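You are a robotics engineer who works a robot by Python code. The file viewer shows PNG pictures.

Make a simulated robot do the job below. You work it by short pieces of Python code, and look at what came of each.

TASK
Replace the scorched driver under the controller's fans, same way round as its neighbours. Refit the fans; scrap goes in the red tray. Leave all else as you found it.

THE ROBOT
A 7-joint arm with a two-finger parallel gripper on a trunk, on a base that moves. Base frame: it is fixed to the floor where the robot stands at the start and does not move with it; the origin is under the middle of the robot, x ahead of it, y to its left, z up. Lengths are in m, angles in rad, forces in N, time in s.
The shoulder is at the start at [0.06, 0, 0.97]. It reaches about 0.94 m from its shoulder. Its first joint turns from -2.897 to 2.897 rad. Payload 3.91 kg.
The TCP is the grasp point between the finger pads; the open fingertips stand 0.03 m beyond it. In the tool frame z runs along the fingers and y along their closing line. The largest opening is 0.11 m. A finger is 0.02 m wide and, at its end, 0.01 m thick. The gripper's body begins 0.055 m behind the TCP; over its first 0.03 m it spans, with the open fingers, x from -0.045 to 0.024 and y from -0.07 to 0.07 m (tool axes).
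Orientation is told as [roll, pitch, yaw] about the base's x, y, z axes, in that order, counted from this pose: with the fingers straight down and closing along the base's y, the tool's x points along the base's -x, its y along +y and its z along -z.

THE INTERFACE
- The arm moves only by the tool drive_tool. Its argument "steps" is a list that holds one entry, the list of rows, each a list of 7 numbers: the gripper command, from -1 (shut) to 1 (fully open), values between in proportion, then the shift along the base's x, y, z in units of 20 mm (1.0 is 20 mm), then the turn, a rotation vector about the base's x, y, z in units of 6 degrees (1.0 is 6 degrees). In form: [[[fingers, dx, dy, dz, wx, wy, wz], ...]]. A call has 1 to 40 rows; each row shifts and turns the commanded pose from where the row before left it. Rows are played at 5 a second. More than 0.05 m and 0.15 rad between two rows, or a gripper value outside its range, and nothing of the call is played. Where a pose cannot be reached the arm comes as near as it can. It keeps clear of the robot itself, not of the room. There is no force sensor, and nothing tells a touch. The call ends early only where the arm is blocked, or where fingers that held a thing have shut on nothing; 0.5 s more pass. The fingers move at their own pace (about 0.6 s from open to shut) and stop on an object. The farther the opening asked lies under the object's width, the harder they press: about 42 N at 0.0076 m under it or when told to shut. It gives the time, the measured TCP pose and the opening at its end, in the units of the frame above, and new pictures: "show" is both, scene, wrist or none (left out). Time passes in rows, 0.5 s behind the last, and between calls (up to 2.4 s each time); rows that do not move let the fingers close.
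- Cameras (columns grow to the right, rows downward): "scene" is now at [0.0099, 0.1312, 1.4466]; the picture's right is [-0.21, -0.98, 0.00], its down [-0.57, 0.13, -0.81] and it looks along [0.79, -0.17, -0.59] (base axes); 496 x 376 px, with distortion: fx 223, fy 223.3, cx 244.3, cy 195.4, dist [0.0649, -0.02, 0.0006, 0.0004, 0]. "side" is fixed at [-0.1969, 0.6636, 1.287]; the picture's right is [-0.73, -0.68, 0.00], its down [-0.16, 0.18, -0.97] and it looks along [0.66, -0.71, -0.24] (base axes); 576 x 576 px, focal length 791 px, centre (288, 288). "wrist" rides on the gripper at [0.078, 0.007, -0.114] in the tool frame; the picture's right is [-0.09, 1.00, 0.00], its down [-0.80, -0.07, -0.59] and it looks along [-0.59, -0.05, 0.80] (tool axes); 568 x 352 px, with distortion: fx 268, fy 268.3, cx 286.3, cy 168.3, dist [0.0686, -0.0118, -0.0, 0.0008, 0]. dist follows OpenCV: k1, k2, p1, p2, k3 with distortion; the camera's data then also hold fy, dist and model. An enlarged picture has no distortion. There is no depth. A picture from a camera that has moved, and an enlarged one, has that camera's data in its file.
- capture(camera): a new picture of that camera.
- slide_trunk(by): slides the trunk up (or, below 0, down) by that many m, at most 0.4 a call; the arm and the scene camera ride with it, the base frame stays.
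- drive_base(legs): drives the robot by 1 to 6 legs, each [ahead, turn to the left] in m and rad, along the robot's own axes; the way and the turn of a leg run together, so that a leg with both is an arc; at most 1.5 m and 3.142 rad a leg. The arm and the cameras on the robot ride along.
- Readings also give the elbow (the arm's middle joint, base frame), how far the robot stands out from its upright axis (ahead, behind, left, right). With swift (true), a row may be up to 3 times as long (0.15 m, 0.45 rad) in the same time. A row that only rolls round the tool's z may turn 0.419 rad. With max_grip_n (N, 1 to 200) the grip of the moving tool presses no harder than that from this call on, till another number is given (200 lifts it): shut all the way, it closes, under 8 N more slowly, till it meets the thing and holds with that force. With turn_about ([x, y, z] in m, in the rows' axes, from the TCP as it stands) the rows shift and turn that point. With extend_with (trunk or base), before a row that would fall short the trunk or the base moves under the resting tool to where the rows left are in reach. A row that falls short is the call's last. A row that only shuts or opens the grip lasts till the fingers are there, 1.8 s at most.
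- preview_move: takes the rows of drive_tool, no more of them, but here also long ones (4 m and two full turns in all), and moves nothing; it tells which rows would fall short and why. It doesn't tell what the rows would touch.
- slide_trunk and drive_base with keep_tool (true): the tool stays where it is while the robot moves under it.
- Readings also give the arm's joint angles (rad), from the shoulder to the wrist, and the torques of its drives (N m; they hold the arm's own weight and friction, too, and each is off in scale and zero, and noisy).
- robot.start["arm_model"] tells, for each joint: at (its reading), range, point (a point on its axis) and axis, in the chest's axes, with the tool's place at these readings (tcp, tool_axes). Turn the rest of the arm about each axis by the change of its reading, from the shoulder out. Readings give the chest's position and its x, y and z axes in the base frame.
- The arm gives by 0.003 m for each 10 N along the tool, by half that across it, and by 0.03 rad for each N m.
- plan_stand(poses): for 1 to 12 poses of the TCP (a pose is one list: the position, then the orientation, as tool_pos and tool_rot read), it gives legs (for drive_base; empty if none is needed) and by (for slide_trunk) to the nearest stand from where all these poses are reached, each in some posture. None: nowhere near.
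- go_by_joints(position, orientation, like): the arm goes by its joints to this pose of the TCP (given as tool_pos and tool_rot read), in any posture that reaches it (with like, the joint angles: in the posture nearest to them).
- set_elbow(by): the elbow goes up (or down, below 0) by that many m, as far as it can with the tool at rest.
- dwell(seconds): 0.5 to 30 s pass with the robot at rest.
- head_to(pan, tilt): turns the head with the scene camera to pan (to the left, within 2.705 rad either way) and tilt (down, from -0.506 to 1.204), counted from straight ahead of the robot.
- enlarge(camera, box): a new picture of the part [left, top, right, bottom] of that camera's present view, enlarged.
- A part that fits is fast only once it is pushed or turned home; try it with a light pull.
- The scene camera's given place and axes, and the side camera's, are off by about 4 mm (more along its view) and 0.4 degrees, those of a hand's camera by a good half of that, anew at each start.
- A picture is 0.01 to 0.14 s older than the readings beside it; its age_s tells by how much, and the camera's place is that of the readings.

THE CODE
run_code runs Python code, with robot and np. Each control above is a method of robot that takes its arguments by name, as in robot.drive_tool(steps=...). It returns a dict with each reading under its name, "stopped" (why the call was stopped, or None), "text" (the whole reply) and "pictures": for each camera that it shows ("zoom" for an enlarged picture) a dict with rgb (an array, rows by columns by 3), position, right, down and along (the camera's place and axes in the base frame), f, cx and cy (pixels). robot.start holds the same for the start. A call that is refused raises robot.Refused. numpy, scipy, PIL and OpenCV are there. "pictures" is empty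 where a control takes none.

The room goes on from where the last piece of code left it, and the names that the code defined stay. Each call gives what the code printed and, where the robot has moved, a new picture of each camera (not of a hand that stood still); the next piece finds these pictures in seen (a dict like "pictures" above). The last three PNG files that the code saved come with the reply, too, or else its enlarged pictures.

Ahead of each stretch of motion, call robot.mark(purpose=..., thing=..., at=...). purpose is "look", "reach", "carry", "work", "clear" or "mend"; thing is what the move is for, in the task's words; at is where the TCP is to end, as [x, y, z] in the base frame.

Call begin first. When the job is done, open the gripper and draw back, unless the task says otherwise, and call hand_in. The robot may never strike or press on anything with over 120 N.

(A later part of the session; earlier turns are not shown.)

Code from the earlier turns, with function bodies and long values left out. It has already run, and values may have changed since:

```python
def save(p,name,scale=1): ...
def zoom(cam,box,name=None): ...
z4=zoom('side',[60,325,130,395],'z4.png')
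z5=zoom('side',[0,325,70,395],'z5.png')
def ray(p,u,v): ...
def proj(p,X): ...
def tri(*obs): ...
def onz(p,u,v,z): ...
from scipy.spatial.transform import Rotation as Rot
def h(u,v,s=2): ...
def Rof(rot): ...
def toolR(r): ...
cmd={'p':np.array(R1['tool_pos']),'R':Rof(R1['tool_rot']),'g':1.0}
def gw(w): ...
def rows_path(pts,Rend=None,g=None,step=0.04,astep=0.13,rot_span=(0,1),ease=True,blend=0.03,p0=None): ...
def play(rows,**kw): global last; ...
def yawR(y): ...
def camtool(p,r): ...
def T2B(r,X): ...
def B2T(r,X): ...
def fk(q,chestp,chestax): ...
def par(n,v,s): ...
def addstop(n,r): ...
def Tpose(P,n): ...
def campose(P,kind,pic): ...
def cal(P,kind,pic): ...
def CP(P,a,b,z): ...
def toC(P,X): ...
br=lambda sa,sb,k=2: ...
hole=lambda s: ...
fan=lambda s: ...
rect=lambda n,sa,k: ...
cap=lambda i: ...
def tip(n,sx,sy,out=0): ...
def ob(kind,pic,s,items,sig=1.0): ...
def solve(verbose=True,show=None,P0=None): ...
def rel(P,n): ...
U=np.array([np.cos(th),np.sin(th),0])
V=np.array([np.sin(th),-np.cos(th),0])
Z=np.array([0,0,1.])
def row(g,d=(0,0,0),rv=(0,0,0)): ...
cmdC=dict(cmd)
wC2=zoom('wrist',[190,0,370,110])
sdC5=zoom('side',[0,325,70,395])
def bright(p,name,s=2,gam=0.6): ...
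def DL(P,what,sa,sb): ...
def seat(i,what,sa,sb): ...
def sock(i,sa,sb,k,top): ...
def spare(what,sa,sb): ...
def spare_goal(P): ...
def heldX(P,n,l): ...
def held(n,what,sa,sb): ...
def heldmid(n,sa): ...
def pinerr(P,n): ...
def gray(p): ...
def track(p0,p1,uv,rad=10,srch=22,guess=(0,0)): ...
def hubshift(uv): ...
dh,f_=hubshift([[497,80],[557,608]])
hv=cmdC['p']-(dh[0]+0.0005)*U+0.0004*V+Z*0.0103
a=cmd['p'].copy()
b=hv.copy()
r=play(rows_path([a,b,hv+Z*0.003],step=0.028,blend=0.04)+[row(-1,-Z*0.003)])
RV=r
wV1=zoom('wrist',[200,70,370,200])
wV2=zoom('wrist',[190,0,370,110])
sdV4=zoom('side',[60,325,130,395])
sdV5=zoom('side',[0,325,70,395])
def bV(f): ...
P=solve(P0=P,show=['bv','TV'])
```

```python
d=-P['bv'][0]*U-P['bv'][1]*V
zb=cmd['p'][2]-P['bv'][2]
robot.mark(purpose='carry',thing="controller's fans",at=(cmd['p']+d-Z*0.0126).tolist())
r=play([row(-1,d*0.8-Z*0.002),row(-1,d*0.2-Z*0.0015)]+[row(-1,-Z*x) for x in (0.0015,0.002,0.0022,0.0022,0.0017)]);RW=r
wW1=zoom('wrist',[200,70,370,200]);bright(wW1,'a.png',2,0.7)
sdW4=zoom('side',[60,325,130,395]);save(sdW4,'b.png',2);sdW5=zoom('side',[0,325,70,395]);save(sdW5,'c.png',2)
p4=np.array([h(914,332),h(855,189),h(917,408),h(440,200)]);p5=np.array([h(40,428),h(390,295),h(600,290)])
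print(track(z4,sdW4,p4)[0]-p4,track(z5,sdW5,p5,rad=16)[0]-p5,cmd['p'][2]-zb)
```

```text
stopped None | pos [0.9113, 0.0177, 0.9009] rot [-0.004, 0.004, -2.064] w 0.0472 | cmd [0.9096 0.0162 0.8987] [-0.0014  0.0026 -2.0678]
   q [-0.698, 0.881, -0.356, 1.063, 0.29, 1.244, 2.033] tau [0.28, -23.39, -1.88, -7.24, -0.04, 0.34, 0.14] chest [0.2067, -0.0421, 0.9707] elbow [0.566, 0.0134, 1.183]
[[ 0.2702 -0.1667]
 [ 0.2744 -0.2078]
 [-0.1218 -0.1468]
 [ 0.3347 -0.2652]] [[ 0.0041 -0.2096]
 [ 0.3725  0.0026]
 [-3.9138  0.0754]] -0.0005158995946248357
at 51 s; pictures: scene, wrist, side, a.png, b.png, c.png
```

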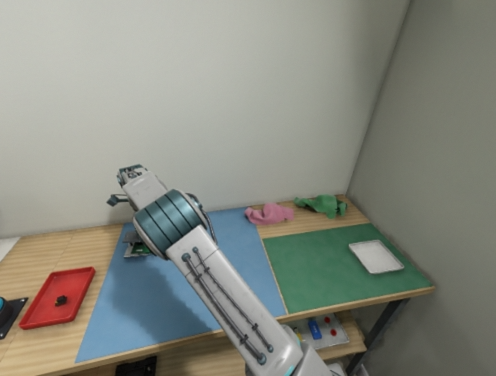

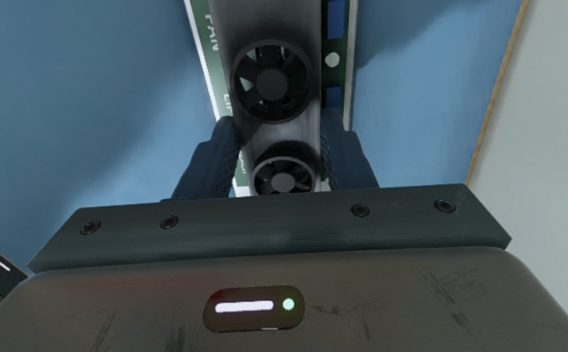

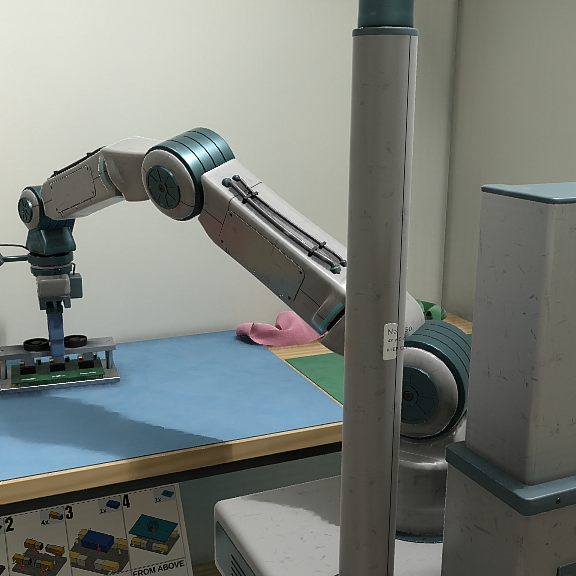

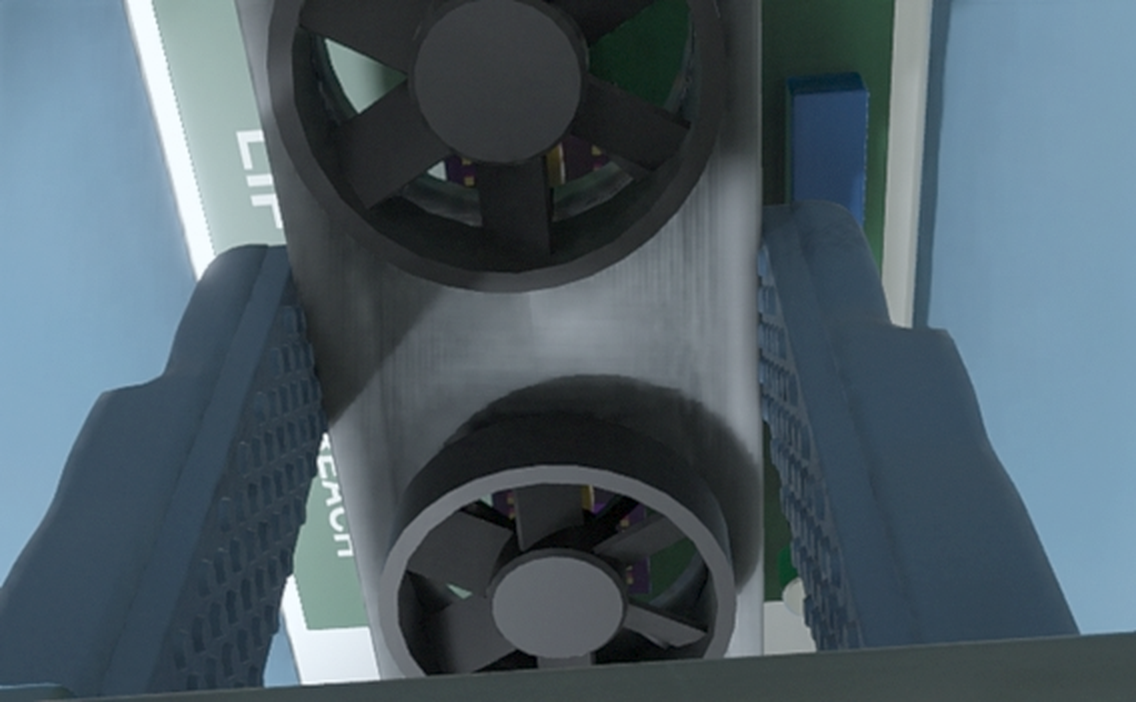

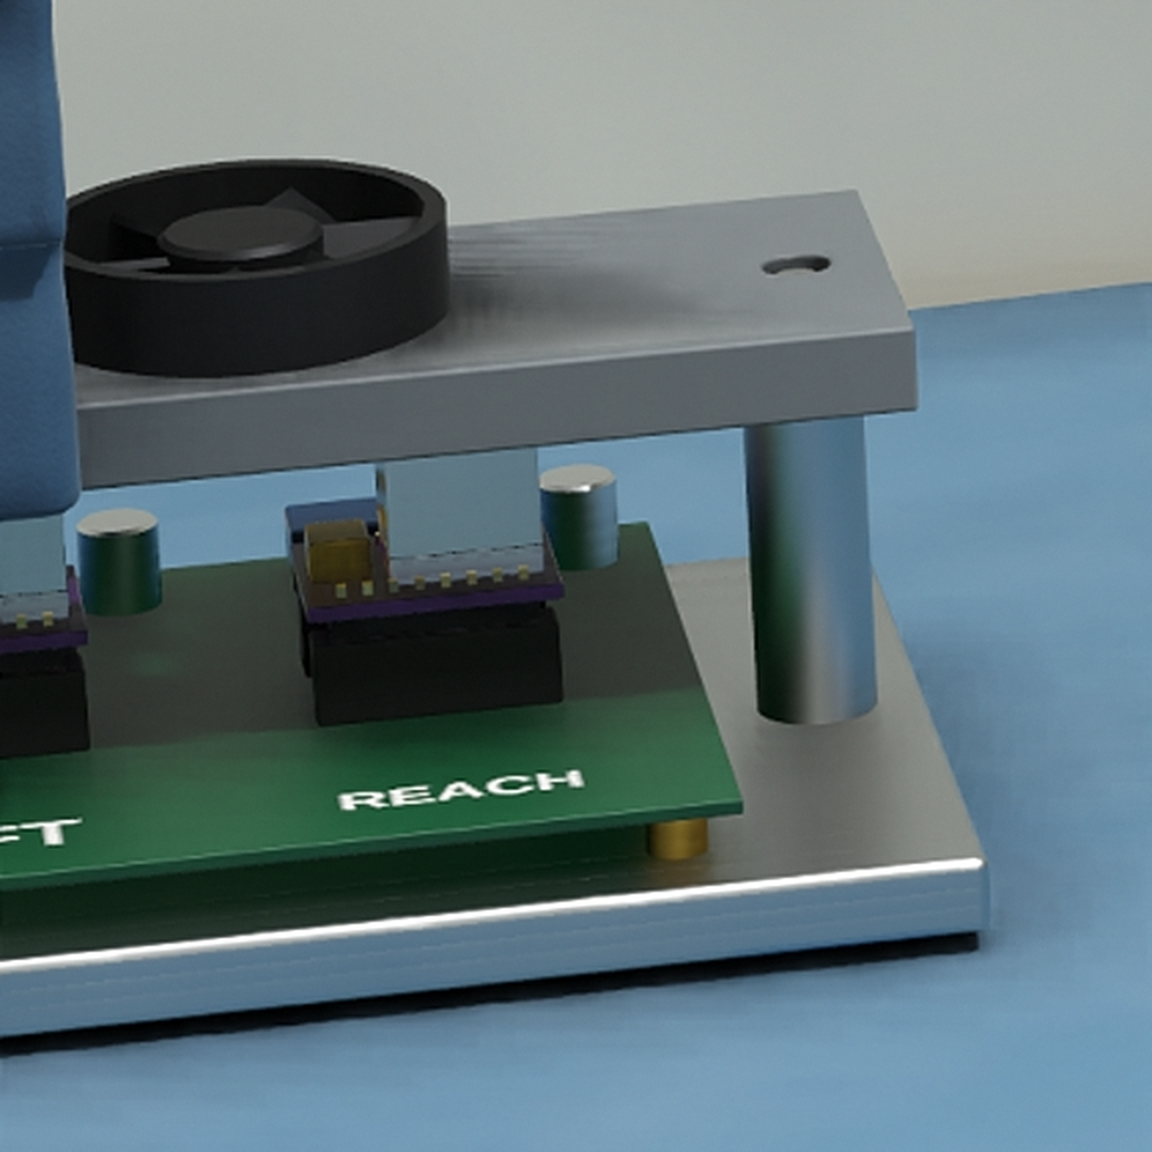

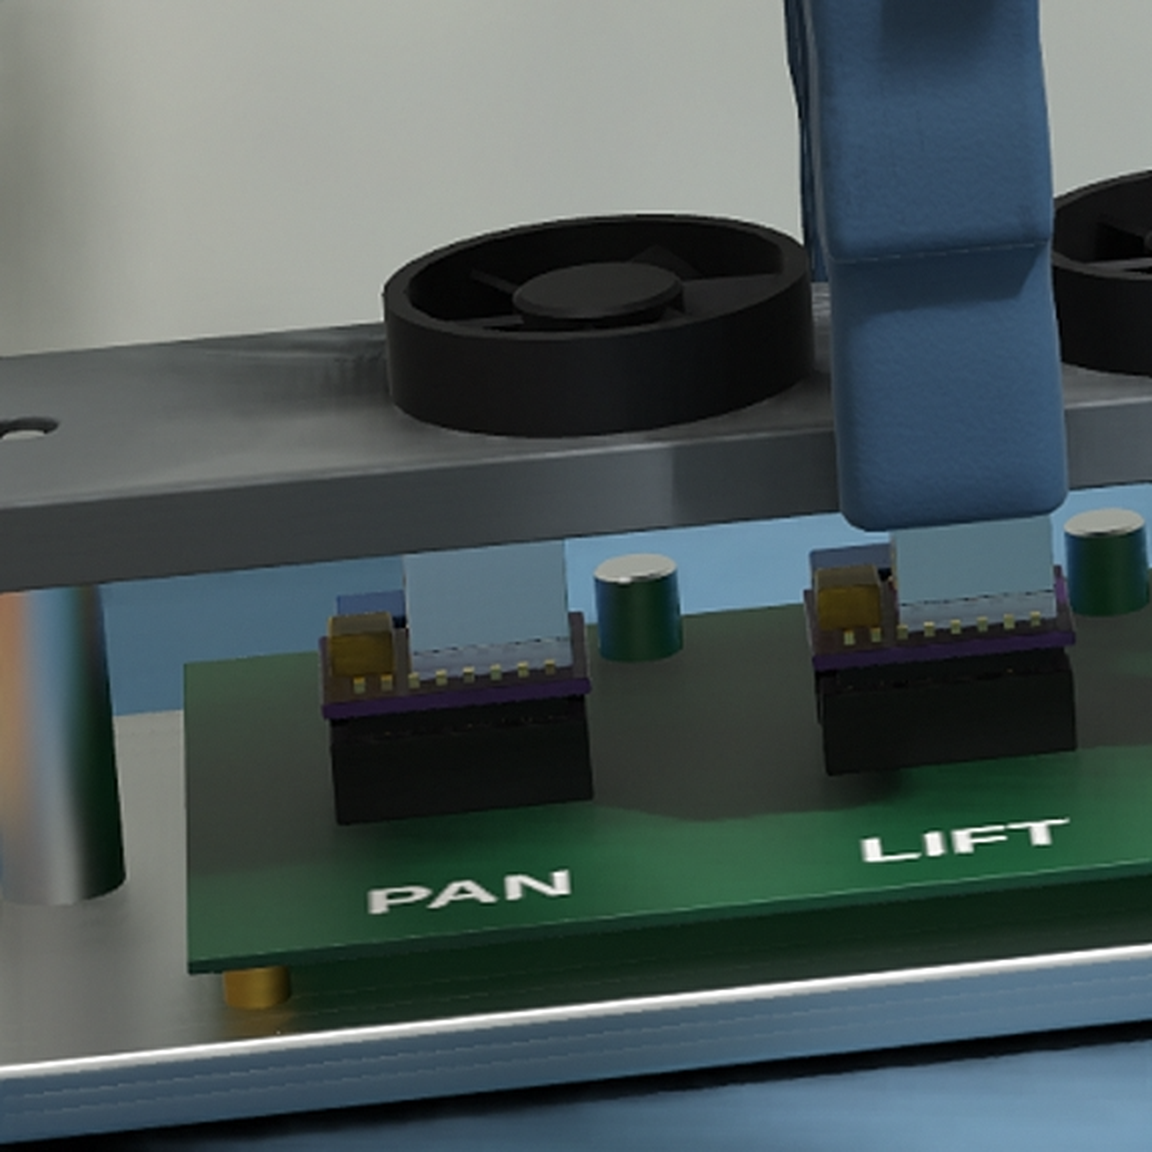

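```python
robot.mark(purpose='work',thing="controller's fans",at=[cmd['p'][0],cmd['p'][1],zb])
r=play([row(-1,-Z*0.002),row(-1,-Z*0.002),row(-1,-Z*0.001)])
a4=zoom('side',[60,325,130,395]);a5=zoom('side',[0,325,70,395])
print('pressed',track(z4,a4,p4)[0]-p4,track(z5,a5,p5[:2],rad=16)[0]-p5[:2],cmd['p'][2]-zb)
r=play([row(-1,Z*0.003),row(-1,Z*0.0025),row(-1,Z*0.001)])
b4=zoom('side',[60,325,130,395]);b5=zoom('side',[0,325,70,395]);save(b4,'b.png',1);save(b5,'c.png',1)
print('pulled',track(z4,b4,p4)[0]-p4,track(z5,b5,p5[:2],rad=16)[0]-p5[:2],cmd['p'][2]-zb)
```

```text
stopped None | pos [0.9113, 0.0177, 0.9009] rot [-0.002, 0.004, -2.064] w 0.0472 | cmd [0.9096 0.0162 0.8937] [-0.0014  0.0026 -2.0678]
   q [-0.696, 0.885, -0.356, 1.059, 0.29, 1.246, 2.033] tau [0.37, -17.69, -1.13, -4.21, -0.03, 0.05, 0.11] chest [0.2041, -0.0417, 0.9697] elbow [0.5667, 0.0184, 1.1854]
pressed [[ 0.2601  0.1281]
 [ 0.2722  0.0414]
 [ 0.3671  0.1339]
 [ 0.3799 -0.1566]] [[-0.2036 -0.2995]
 [ 0.3642 -0.0378]] -0.00551589959462484
stopped None | pos [0.9113, 0.0177, 0.9009] rot [-0.004, 0.002, -2.064] w 0.0472 | cmd [0.9096 0.0162 0.9002] [-0.0014  0.0026 -2.0678]
   q [-0.698, 0.881, -0.356, 1.061, 0.29, 1.246, 2.033] tau [-0.16, -25.19, -2.42, -7.12, -0.15, -0.11, 0.14] chest [0.2073, -0.0402, 0.9691] elbow [0.5709, 0.0153, 1.1836]
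pulled [[ 0.283  -0.0298]
 [ 0.3468 -0.0826]
 [ 0.2687  0.0233]
 [ 0.3294 -0.1875]] [[-0.2082 -0.2483]
 [ 0.3773 -0.0366]] 0.0009841004053751101
at 52 s; pictures: scene, wrist, side, b.png, c.png
```

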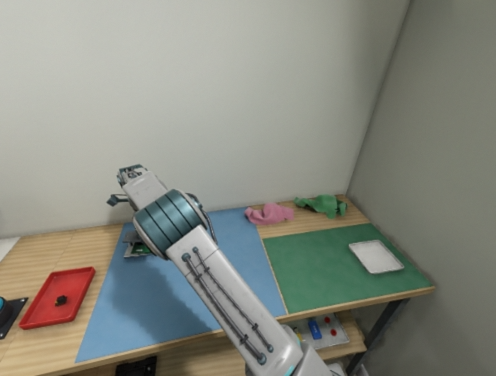

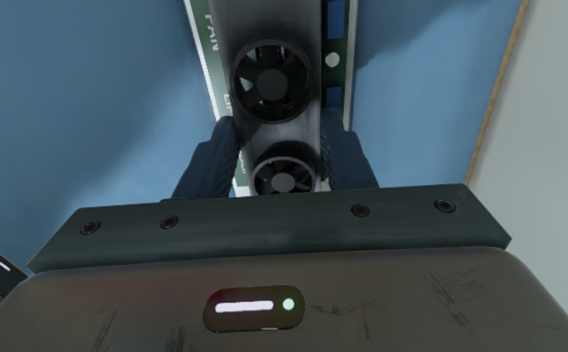

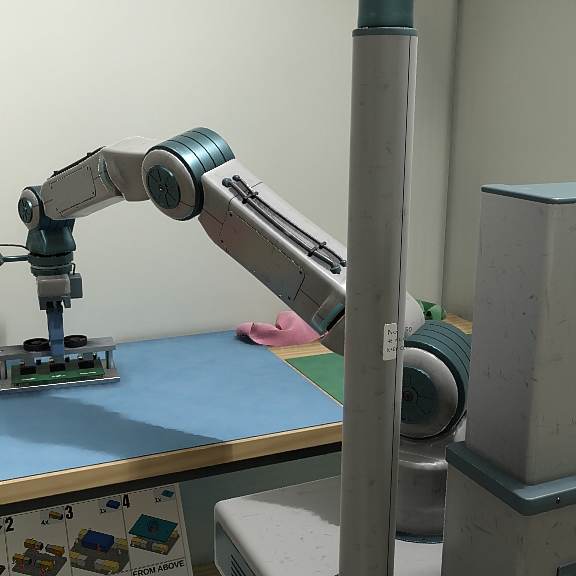

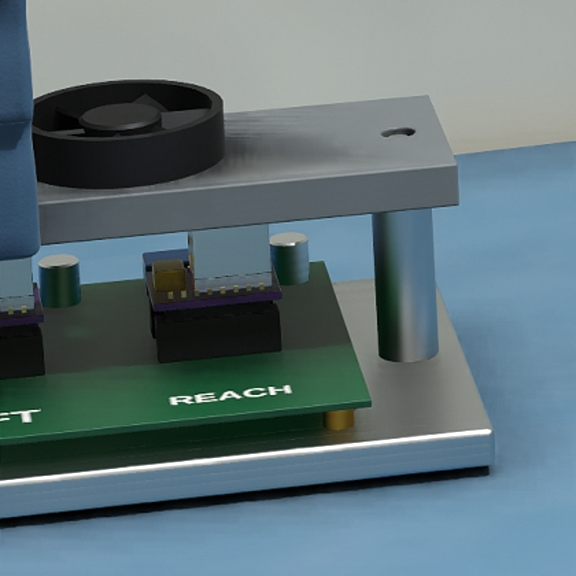

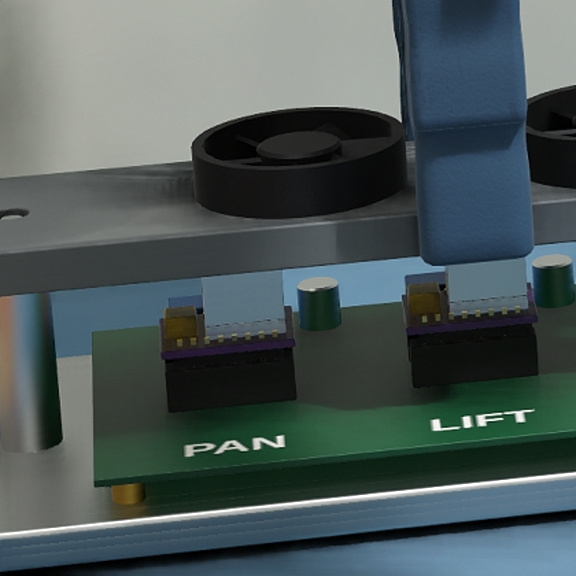

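```python
end=np.array([0.76,-0.10,1.03])
robot.mark(purpose='clear',thing="controller's fans",at=end.tolist())
p0=cmd['p']-Z*0.001
a=p0.copy();a[2]=0.99
r=play([row(-1,-Z*0.001),row(gw(0.075))]+rows_path([a,end],g=1.0,step=0.035,blend=0.04,p0=p0))
f1=zoom('side',[0,310,130,410]);save(f1,'a.png',2)
f2=zoom('scene',[10,205,200,340]);save(f2,'b.png',2)
f3=zoom('scene',[115,215,190,270]);save(f3,'c.png',2)
b4=zoom('side',[60,325,130,395]);b5=zoom('side',[0,325,70,395])
print(track(z4,b4,p4)[0]-p4,track(z5,b5,p5[:2],rad=16)[0]-p5[:2])
pp=np.array([h(335,555),h(345,592)]);print(track(z4,b4,pp,rad=10,srch=8)[0]-pp)
```

```text
stopped None | pos [0.7597, -0.1004, 1.031] rot [-0.002, 0.004, -2.064] w 0.11 | cmd [ 0.76 -0.1   1.03] [-0.0014  0.0026 -2.0678]
   q [-0.665, 0.353, -0.44, 1.585, 0.157, 1.243, 1.861] tau [0.09, -15.16, -1.72, -7.45, -0.15, 0.13, 0.12] chest [0.2074, -0.0402, 0.9693] elbow [0.422, -0.0385, 1.3148]
[[  5.8017 -11.4869]
 [  0.2612  -0.0213]
 [  0.4261  -0.3231]
 [  0.3074  -0.2025]] [[0.3115 0.0517]
 [0.4257 0.0705]]
[[ 2.8844  0.0132]
 [ 0.8344 -0.074 ]]
at 55 s; pictures: scene, wrist, side, a.png, b.png, c.png
```

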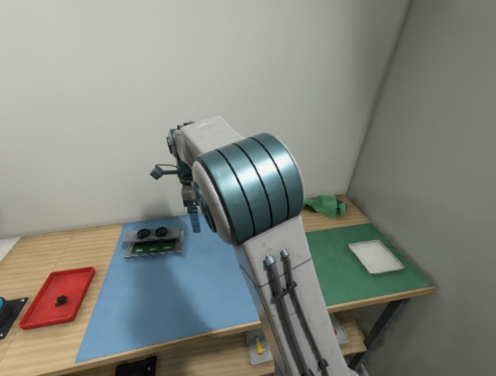

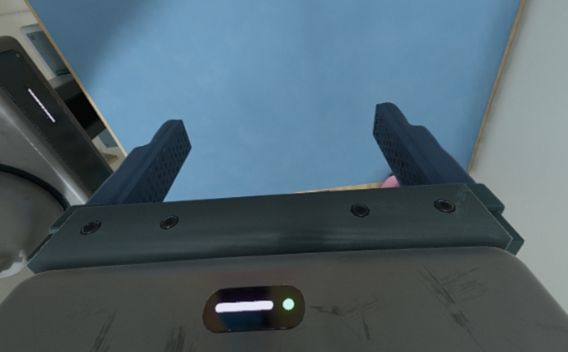

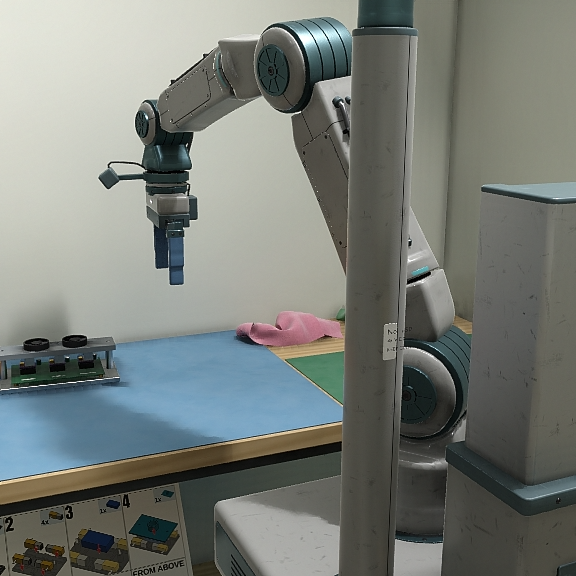

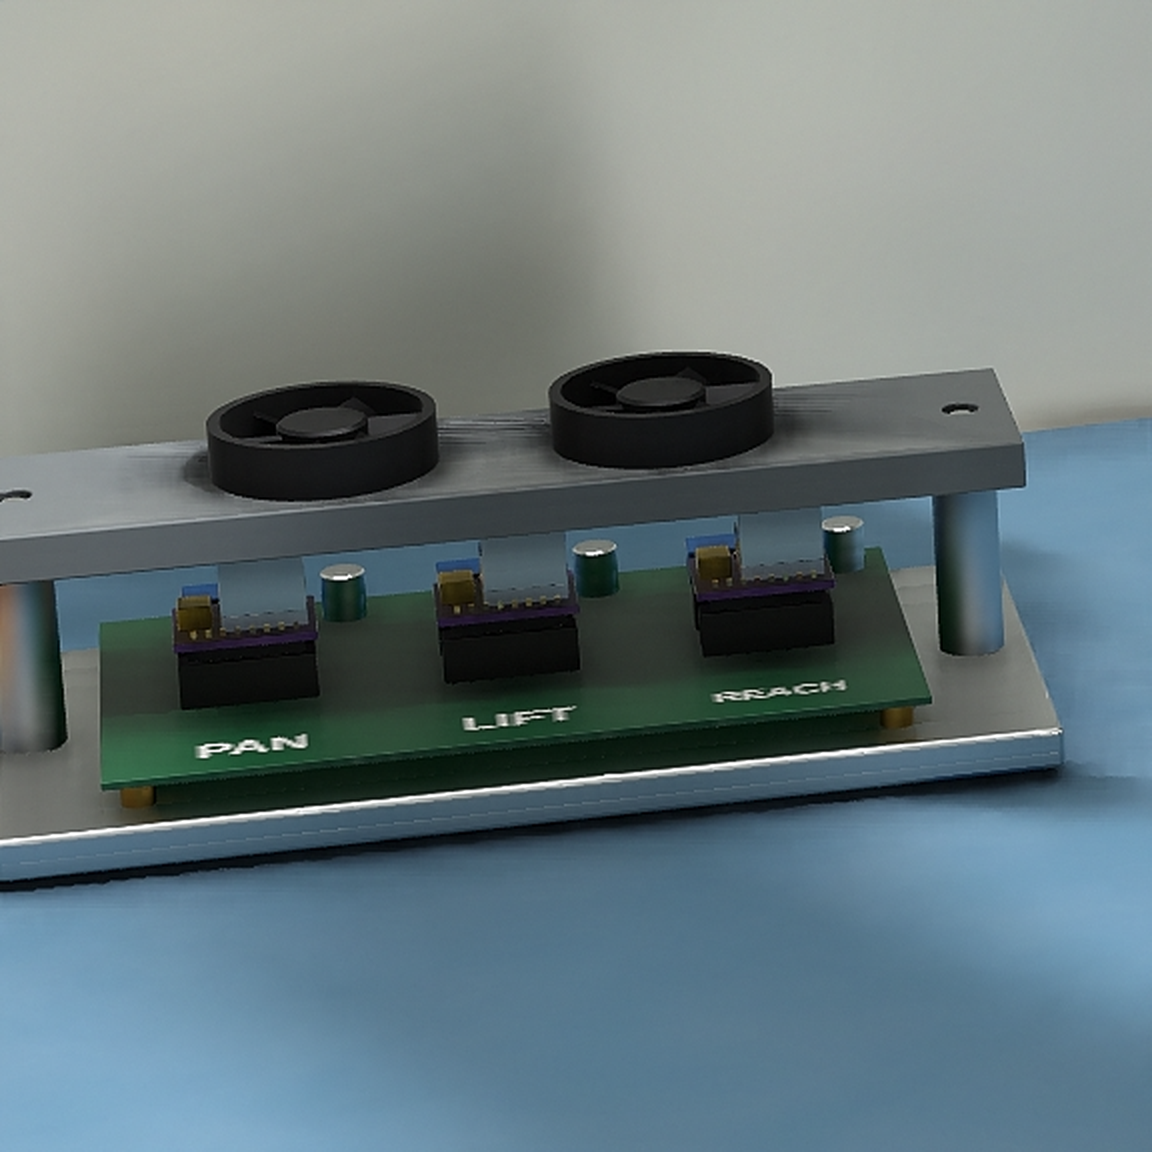

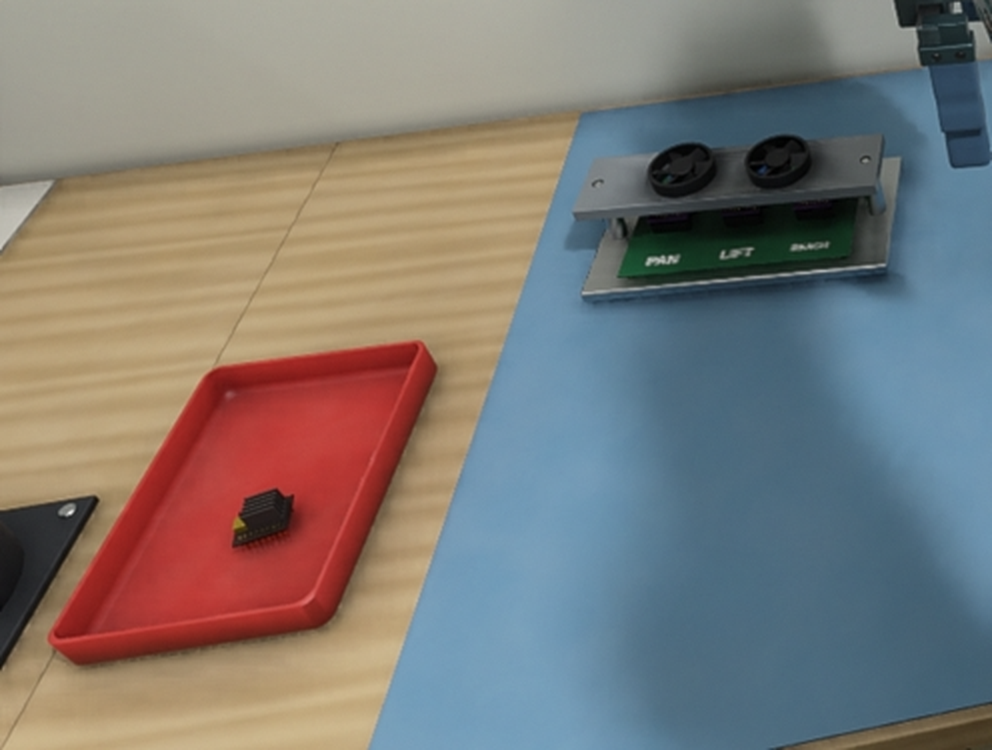

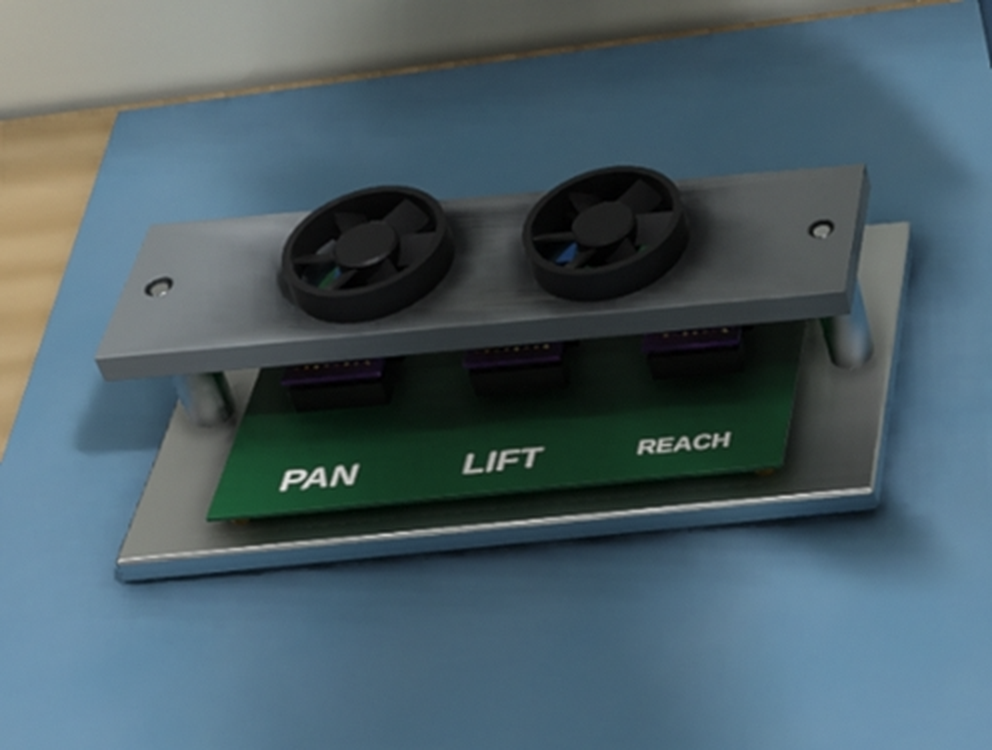

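Request:
hand_in()

```text
Handed in.
```

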